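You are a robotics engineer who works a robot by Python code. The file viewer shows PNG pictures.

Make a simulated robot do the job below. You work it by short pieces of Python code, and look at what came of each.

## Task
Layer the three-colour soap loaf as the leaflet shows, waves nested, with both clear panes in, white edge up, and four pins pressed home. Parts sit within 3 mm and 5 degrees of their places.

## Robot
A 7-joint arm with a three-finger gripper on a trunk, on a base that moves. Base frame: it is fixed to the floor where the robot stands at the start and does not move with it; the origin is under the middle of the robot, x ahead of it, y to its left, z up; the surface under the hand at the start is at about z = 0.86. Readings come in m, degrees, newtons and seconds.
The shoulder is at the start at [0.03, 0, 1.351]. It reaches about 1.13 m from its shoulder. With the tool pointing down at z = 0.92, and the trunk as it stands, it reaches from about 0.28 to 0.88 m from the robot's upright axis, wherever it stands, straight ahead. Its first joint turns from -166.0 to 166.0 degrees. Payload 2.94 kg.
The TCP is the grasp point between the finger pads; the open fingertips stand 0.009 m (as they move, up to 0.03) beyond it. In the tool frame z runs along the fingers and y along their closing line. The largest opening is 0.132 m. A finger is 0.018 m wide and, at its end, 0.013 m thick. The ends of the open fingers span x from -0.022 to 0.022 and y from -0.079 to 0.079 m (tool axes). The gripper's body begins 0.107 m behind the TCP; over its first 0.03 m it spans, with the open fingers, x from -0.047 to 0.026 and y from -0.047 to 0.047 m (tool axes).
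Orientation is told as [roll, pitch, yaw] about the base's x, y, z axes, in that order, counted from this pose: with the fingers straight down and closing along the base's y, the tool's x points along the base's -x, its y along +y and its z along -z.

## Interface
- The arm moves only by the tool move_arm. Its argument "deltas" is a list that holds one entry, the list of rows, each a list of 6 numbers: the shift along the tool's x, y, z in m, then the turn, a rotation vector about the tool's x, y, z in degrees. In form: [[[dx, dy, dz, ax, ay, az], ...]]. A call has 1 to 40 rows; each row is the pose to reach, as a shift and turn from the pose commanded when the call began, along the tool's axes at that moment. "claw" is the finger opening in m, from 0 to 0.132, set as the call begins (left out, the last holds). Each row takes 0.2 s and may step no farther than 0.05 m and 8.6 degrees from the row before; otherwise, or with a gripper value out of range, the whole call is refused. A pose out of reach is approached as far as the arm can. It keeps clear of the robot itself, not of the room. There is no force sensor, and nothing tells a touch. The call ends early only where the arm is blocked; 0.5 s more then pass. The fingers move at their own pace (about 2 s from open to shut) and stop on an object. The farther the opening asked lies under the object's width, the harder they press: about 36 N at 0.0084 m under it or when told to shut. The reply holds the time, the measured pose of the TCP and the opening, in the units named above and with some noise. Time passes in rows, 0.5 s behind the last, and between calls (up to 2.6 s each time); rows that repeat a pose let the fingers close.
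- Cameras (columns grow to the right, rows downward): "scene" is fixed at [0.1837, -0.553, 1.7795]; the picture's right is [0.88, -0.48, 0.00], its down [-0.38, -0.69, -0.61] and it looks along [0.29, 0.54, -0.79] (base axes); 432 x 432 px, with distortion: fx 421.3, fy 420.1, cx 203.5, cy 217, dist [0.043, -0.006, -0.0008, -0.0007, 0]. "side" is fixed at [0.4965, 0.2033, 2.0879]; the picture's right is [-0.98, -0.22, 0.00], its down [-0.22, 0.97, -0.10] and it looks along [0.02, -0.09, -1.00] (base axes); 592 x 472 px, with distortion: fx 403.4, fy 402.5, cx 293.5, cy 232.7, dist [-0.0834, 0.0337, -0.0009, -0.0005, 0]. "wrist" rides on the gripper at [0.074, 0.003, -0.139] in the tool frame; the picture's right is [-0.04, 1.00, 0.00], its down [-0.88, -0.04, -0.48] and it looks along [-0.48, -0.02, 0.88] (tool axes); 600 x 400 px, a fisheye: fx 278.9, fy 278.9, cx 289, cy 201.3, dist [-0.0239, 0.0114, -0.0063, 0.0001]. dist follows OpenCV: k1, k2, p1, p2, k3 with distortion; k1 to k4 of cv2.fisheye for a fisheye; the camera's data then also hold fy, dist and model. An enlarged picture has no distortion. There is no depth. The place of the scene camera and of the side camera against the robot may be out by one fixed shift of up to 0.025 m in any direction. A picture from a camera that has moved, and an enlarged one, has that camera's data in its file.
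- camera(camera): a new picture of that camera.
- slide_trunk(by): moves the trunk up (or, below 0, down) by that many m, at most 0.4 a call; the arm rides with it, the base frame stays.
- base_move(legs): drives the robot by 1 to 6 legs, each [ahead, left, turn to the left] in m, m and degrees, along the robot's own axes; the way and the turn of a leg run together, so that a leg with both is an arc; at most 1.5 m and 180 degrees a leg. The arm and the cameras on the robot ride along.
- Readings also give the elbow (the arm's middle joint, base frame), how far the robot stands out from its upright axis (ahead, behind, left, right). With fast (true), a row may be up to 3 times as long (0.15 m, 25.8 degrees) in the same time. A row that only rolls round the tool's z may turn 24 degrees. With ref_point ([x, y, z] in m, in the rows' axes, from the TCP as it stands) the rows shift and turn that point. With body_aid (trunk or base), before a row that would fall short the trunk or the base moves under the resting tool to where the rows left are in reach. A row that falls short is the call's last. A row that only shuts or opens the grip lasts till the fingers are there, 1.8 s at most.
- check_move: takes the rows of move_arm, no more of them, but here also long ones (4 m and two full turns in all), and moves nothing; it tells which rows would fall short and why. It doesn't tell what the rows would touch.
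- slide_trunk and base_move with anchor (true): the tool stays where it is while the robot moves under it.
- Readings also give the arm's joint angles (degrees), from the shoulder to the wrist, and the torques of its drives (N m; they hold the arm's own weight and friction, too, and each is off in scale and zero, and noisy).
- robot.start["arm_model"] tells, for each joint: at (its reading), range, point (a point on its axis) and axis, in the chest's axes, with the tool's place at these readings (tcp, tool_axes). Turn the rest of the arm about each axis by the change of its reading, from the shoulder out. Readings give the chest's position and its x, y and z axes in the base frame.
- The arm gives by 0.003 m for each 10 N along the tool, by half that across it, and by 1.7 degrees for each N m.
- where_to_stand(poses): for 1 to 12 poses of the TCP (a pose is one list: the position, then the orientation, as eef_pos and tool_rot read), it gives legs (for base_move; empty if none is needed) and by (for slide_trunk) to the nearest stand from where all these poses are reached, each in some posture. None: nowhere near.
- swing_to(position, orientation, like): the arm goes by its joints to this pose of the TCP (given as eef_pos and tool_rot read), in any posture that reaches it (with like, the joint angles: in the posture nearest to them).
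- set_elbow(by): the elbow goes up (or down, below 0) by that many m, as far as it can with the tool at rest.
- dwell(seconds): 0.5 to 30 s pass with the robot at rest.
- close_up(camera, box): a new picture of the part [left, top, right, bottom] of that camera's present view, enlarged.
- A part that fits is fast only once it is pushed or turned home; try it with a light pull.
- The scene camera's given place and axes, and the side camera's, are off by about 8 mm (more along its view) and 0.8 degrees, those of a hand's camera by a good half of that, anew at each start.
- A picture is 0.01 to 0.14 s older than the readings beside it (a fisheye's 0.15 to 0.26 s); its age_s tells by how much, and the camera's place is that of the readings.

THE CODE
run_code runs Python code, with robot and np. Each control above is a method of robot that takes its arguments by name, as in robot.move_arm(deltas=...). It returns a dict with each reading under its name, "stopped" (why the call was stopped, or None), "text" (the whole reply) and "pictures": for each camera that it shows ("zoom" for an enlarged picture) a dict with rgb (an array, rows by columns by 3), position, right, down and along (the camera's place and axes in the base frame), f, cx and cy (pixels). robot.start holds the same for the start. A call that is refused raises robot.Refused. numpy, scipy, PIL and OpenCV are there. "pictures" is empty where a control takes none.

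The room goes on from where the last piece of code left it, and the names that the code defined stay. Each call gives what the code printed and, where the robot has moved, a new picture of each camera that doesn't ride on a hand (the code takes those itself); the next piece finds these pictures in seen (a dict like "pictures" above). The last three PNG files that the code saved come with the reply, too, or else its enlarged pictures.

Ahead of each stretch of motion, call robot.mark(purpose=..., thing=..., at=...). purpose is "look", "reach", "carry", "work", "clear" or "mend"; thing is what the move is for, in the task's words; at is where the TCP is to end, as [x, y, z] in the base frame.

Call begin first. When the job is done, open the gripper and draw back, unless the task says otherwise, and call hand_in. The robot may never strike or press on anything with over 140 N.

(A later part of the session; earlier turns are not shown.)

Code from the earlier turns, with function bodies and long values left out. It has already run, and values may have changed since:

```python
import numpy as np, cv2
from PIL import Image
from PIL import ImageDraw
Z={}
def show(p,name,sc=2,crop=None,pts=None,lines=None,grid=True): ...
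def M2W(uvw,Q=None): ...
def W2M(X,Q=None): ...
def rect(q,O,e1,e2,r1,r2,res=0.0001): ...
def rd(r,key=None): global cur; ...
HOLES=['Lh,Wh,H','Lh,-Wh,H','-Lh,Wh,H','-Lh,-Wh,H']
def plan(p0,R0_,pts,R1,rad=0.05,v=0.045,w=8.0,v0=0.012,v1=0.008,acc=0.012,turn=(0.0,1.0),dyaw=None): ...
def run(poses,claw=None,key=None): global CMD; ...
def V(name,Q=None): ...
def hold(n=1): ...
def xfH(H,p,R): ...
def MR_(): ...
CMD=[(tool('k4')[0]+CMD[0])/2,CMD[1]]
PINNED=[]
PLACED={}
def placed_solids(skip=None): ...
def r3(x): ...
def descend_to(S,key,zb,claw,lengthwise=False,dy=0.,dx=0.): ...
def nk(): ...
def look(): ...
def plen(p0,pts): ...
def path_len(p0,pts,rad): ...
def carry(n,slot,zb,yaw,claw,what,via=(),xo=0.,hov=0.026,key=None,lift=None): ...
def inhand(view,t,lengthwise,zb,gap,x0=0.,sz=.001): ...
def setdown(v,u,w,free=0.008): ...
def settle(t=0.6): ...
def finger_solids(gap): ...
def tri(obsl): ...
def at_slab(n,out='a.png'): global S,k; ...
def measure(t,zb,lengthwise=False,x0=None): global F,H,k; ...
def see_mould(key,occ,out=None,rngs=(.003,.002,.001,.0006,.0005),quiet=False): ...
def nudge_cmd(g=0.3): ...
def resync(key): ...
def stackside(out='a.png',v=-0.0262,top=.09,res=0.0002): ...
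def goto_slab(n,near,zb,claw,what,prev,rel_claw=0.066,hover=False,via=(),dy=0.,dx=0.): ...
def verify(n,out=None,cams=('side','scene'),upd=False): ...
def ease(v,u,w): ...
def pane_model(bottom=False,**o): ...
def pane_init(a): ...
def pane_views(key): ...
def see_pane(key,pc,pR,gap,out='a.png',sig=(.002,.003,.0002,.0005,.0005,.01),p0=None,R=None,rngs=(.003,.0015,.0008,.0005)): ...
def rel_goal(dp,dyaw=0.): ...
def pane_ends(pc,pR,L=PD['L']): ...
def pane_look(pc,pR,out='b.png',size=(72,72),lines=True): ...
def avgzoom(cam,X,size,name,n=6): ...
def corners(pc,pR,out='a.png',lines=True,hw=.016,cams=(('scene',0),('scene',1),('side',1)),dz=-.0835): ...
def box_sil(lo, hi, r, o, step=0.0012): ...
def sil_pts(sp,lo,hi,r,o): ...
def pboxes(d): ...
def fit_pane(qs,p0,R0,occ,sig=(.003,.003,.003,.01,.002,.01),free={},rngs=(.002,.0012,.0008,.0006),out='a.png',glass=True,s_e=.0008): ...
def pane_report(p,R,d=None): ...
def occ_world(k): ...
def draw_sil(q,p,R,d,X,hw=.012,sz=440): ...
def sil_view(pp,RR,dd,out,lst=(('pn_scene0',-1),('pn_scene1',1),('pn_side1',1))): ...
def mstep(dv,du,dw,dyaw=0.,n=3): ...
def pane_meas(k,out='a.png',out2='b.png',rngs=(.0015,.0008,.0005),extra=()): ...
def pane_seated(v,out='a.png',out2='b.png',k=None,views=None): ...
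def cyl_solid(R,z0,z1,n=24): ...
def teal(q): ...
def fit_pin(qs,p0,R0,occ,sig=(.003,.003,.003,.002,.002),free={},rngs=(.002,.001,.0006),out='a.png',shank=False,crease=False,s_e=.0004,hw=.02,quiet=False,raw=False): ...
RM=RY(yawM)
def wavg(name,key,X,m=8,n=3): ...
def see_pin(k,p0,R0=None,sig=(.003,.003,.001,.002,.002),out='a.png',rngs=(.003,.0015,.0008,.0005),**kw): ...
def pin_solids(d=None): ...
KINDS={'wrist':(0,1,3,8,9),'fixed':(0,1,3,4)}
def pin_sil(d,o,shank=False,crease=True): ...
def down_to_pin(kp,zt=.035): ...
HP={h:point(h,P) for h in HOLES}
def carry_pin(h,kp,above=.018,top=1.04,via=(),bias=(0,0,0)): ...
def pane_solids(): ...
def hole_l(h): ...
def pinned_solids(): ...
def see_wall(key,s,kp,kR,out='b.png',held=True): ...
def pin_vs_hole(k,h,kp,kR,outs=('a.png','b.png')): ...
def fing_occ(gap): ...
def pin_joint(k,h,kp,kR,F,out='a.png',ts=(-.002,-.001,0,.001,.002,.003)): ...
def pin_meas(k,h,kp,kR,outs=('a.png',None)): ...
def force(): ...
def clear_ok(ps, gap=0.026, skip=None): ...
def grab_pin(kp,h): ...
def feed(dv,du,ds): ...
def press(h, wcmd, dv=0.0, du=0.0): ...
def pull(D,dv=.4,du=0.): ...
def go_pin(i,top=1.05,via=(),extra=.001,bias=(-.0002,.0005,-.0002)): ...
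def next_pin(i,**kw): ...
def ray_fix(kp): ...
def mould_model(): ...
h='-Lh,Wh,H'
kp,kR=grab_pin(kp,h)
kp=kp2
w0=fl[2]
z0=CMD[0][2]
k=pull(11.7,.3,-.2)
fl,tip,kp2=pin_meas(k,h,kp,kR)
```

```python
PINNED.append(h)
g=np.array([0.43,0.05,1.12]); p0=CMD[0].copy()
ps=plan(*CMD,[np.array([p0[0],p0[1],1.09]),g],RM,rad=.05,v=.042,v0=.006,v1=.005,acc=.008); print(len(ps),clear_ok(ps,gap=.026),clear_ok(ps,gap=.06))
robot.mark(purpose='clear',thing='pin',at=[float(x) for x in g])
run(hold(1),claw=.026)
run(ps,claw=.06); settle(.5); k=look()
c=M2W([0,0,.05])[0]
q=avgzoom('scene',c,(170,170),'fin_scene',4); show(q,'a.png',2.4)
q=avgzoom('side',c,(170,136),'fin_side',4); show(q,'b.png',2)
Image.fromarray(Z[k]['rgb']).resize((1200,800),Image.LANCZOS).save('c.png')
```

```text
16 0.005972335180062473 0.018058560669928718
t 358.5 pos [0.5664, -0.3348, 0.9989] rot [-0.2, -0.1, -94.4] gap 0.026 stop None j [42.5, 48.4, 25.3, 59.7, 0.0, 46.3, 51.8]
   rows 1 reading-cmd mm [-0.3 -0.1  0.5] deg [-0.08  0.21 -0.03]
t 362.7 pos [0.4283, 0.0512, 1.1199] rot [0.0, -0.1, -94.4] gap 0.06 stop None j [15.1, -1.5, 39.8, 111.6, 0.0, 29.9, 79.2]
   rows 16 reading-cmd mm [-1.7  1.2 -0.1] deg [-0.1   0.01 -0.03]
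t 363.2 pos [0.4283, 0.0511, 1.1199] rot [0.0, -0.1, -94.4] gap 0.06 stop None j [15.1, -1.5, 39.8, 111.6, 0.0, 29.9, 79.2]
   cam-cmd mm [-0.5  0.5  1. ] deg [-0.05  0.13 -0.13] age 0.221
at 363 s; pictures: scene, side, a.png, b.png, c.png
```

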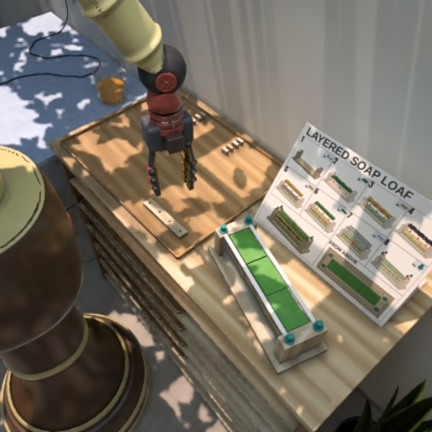

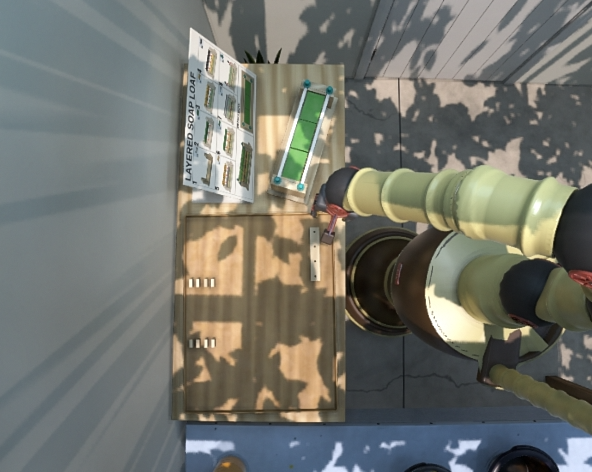

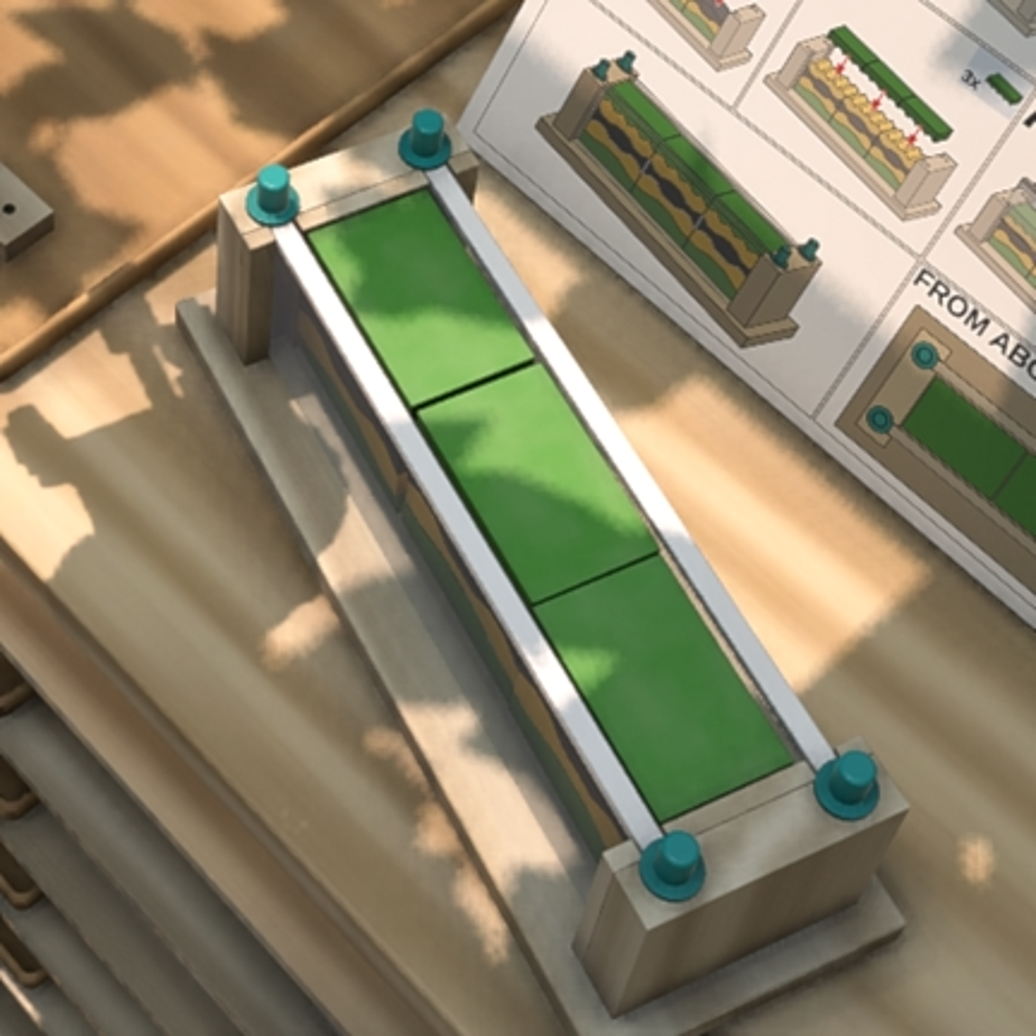

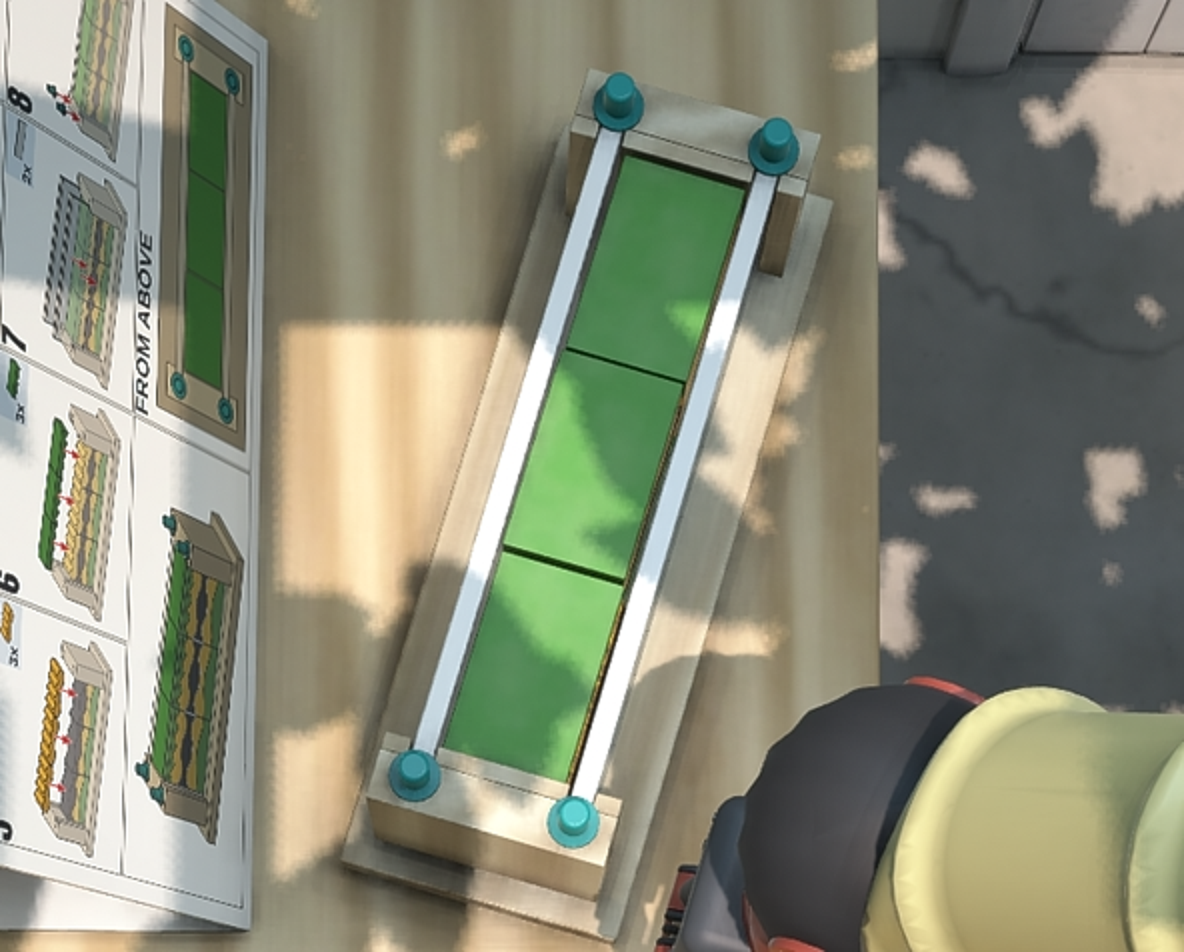

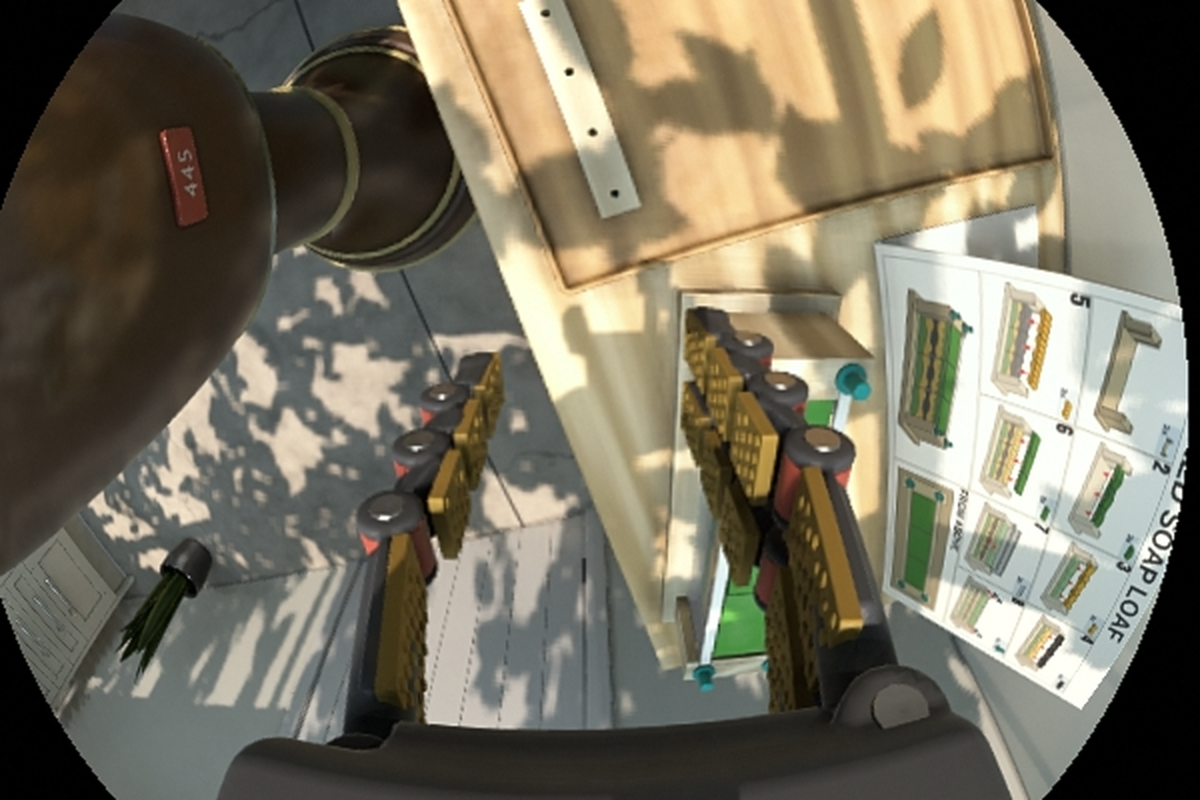

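```python
KINDS['fixed']=(0,1,3,4)
ims=[]
for hh in HOLES:
    X=HP[hh]; qa=avgzoom('scene',X+[0,0,.008],(30,30),'fa',4); qb=avgzoom('side',X+[0,0,.008],(30,24),'fb',4)
    p,R,d=fit_pin([qa,qb],X,np.eye(3),[],sig=(.002,.002,.002,.02,.02),rngs=(.001,.0006),out='/tmp/p.png',quiet=True)
    print(hh,'offset (u,v,w) mm',np.round((W2M(p)-W2M(X))[0]*1000,2),'tilt deg',np.round(np.degrees(np.arccos(R[2,2])),2))
    ims.append(np.array(Image.open('/tmp/p.png').resize((640,320))))
Image.fromarray(np.vstack([np.hstack(ims[:2]),np.hstack(ims[2:])])).save('a.png')
_ow=occ_world
def occ_world(k):
    mp=M2W([0,0,0])[0]; return _ow(k)+[xfH(s,mp,MR_()) for s in pinned_solids()]
for v in(-.0348,.0346):
    pane_seated(v,out=None,out2=None,k=k,views=(('v0','scene',-.11,-.02),('v1','scene',.11,-.02),('v2','side',.1,-.02),('v3','side',-.1,-.02)))
# top slabs: rectified view of the loaf's top from the side camera, with the nominal outlines
q=V('fin_side'); ev,eu=MR_()[:,0],MR_()[:,1]; res=.00025
im=Image.fromarray(rect(q,M2W([0,0,.0815])[0],eu,-ev,(-.17,.17),(-.06,.06),res)); d=ImageDraw.Draw(im)
for n,(v,u,w) in PLACED.items():
    if n[0]=='E':
        print(n,np.round(np.array([v,u,w])*1000,1))
        for du in(-.0448,.0448):
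            for dv in(-.0269,.0269):
                a,b=(u+du+.17)/res,(v+dv+.06)/res; d.line([a-6,b,a+6,b],fill=(255,0,255)); d.line([a,b-6,a,b+6],fill=(255,0,255))
im.save('b.png'); print(cur['text'])
```

```text
Lh,Wh,H offset (u,v,w) mm [-0.16 -0.01  0.08] tilt deg 0.81
Lh,-Wh,H offset (u,v,w) mm [-0.1  -0.05  0.37] tilt deg 0.37
-Lh,Wh,H offset (u,v,w) mm [0.02 0.12 0.04] tilt deg 0.24
-Lh,-Wh,H offset (u,v,w) mm [0.03 0.13 0.22] tilt deg 0.31
fit n 1194 inl 0.94 sd [0.35 0.06 0.21 0.82 1.56 0.47] {}
top -u end [-144.92  -34.48   84.61]  +u end [141.88 -35.01  84.47]  mid [ -1.52 -34.74  84.54]
bot -u end [-144.96  -34.49   -0.59]  +u end [141.84 -35.02  -0.73]  mid [ -1.56 -34.75  -0.66]
fit n 797 inl 0.80 sd [0.47 0.08 0.25 4.4  1.61 0.63] {}
top -u end [-143.92   34.93   84.69]  +u end [142.88  34.57  84.71]  mid [-0.52 34.75 84.7 ]
bot -u end [-143.91   35.06   -0.51]  +u end [142.89  34.7   -0.48]  mid [-0.51 34.88 -0.5 ]
E3 [ 1.1 -0.2 63.4]
E2 [  0.  -90.7  63.5]
E1 [ 0.4 91.7 63.4]
t: 363.2
eef_pos: [0.4283, 0.0511, 1.1199]
tool_rot: [0.0, -0.1, -94.4]
finger_gap: 0.06
joint angles: [15.1, -1.5, 39.8, 111.6, 0.0, 29.9, 79.2]
joint torques: [-0.05, -24.75, -21.22, -9.64, -0.08, -0.22, 0.03]
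elbow: [0.1883, 0.1146, 1.7267]
trunk travel left (down, up): [-0.415, 0.125]
robot x, y, heading: [-0.0022, 0.1522, -0.1]
stands out: [0.49, 0.27, 0.273, 0.27]
chest position: [0.0044, 0.1577, 1.3537]
chest axes: [[1.0, -0.0028, -0.0033], [0.0028, 1.0, -0.0002], [0.0033, 0.0002, 1.0]]
at 363 s; pictures: p.png, a.png, b.png
```

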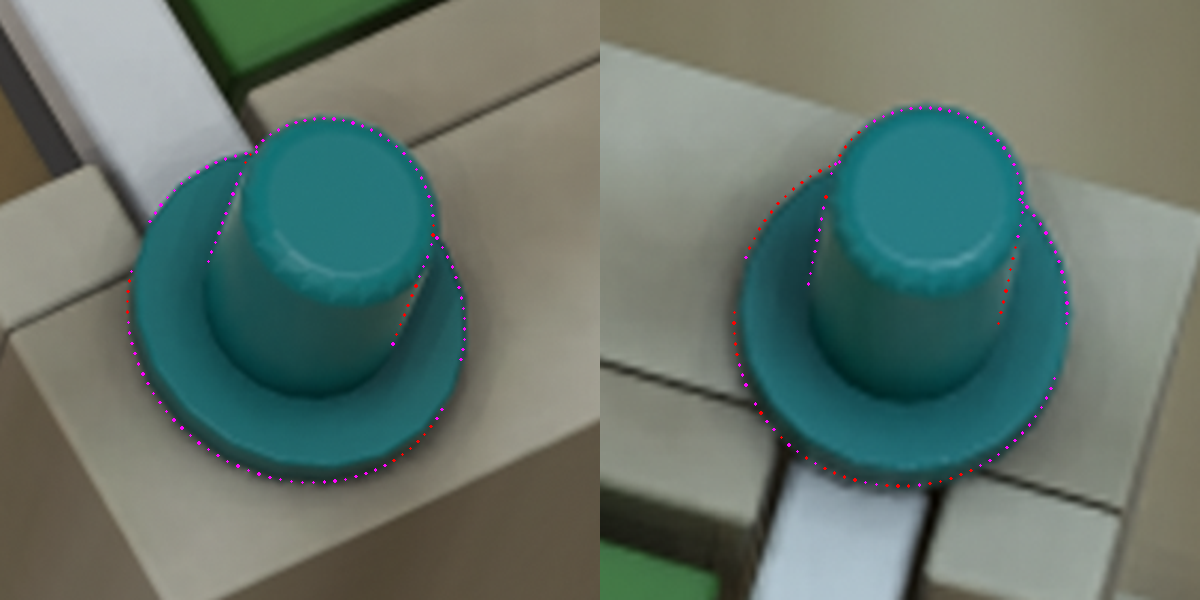

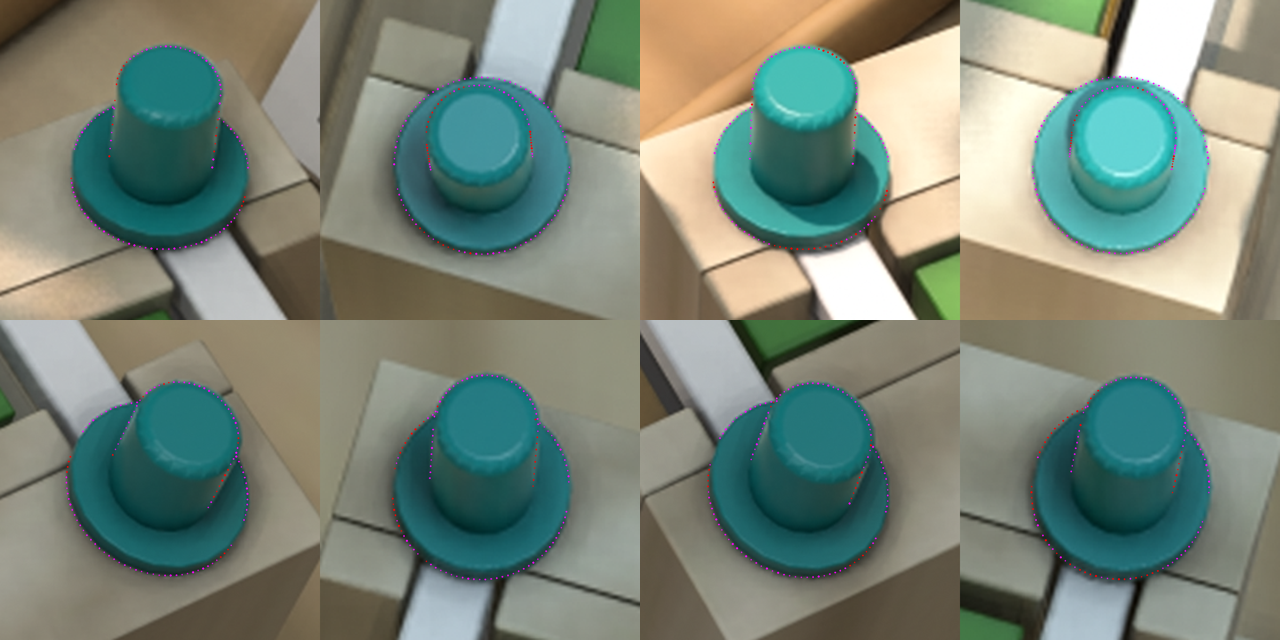

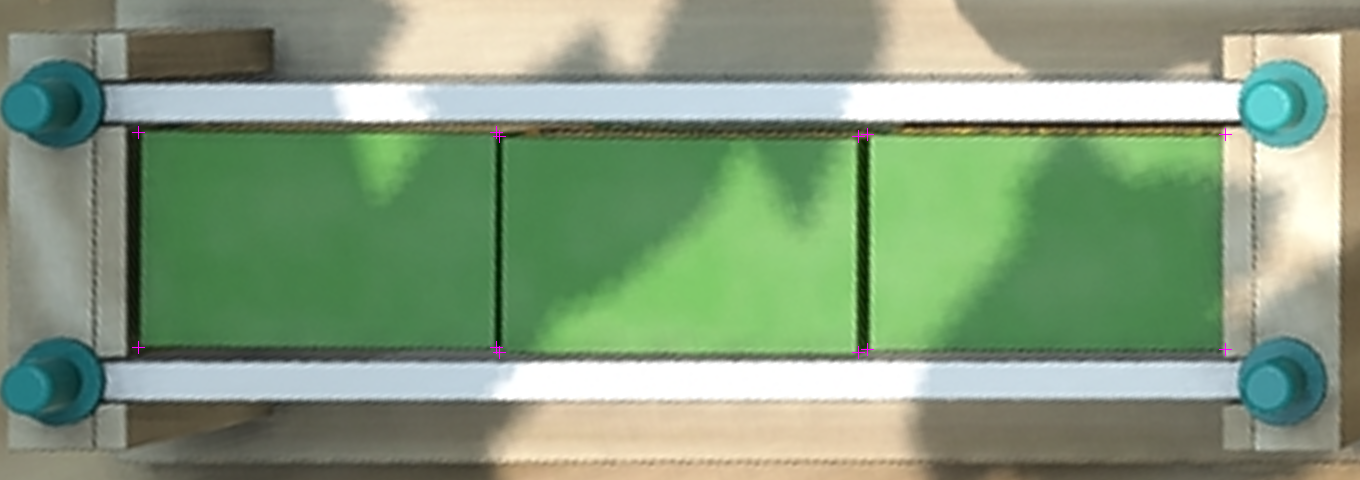

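Request:
hand_in()

```text
Handed in.
```

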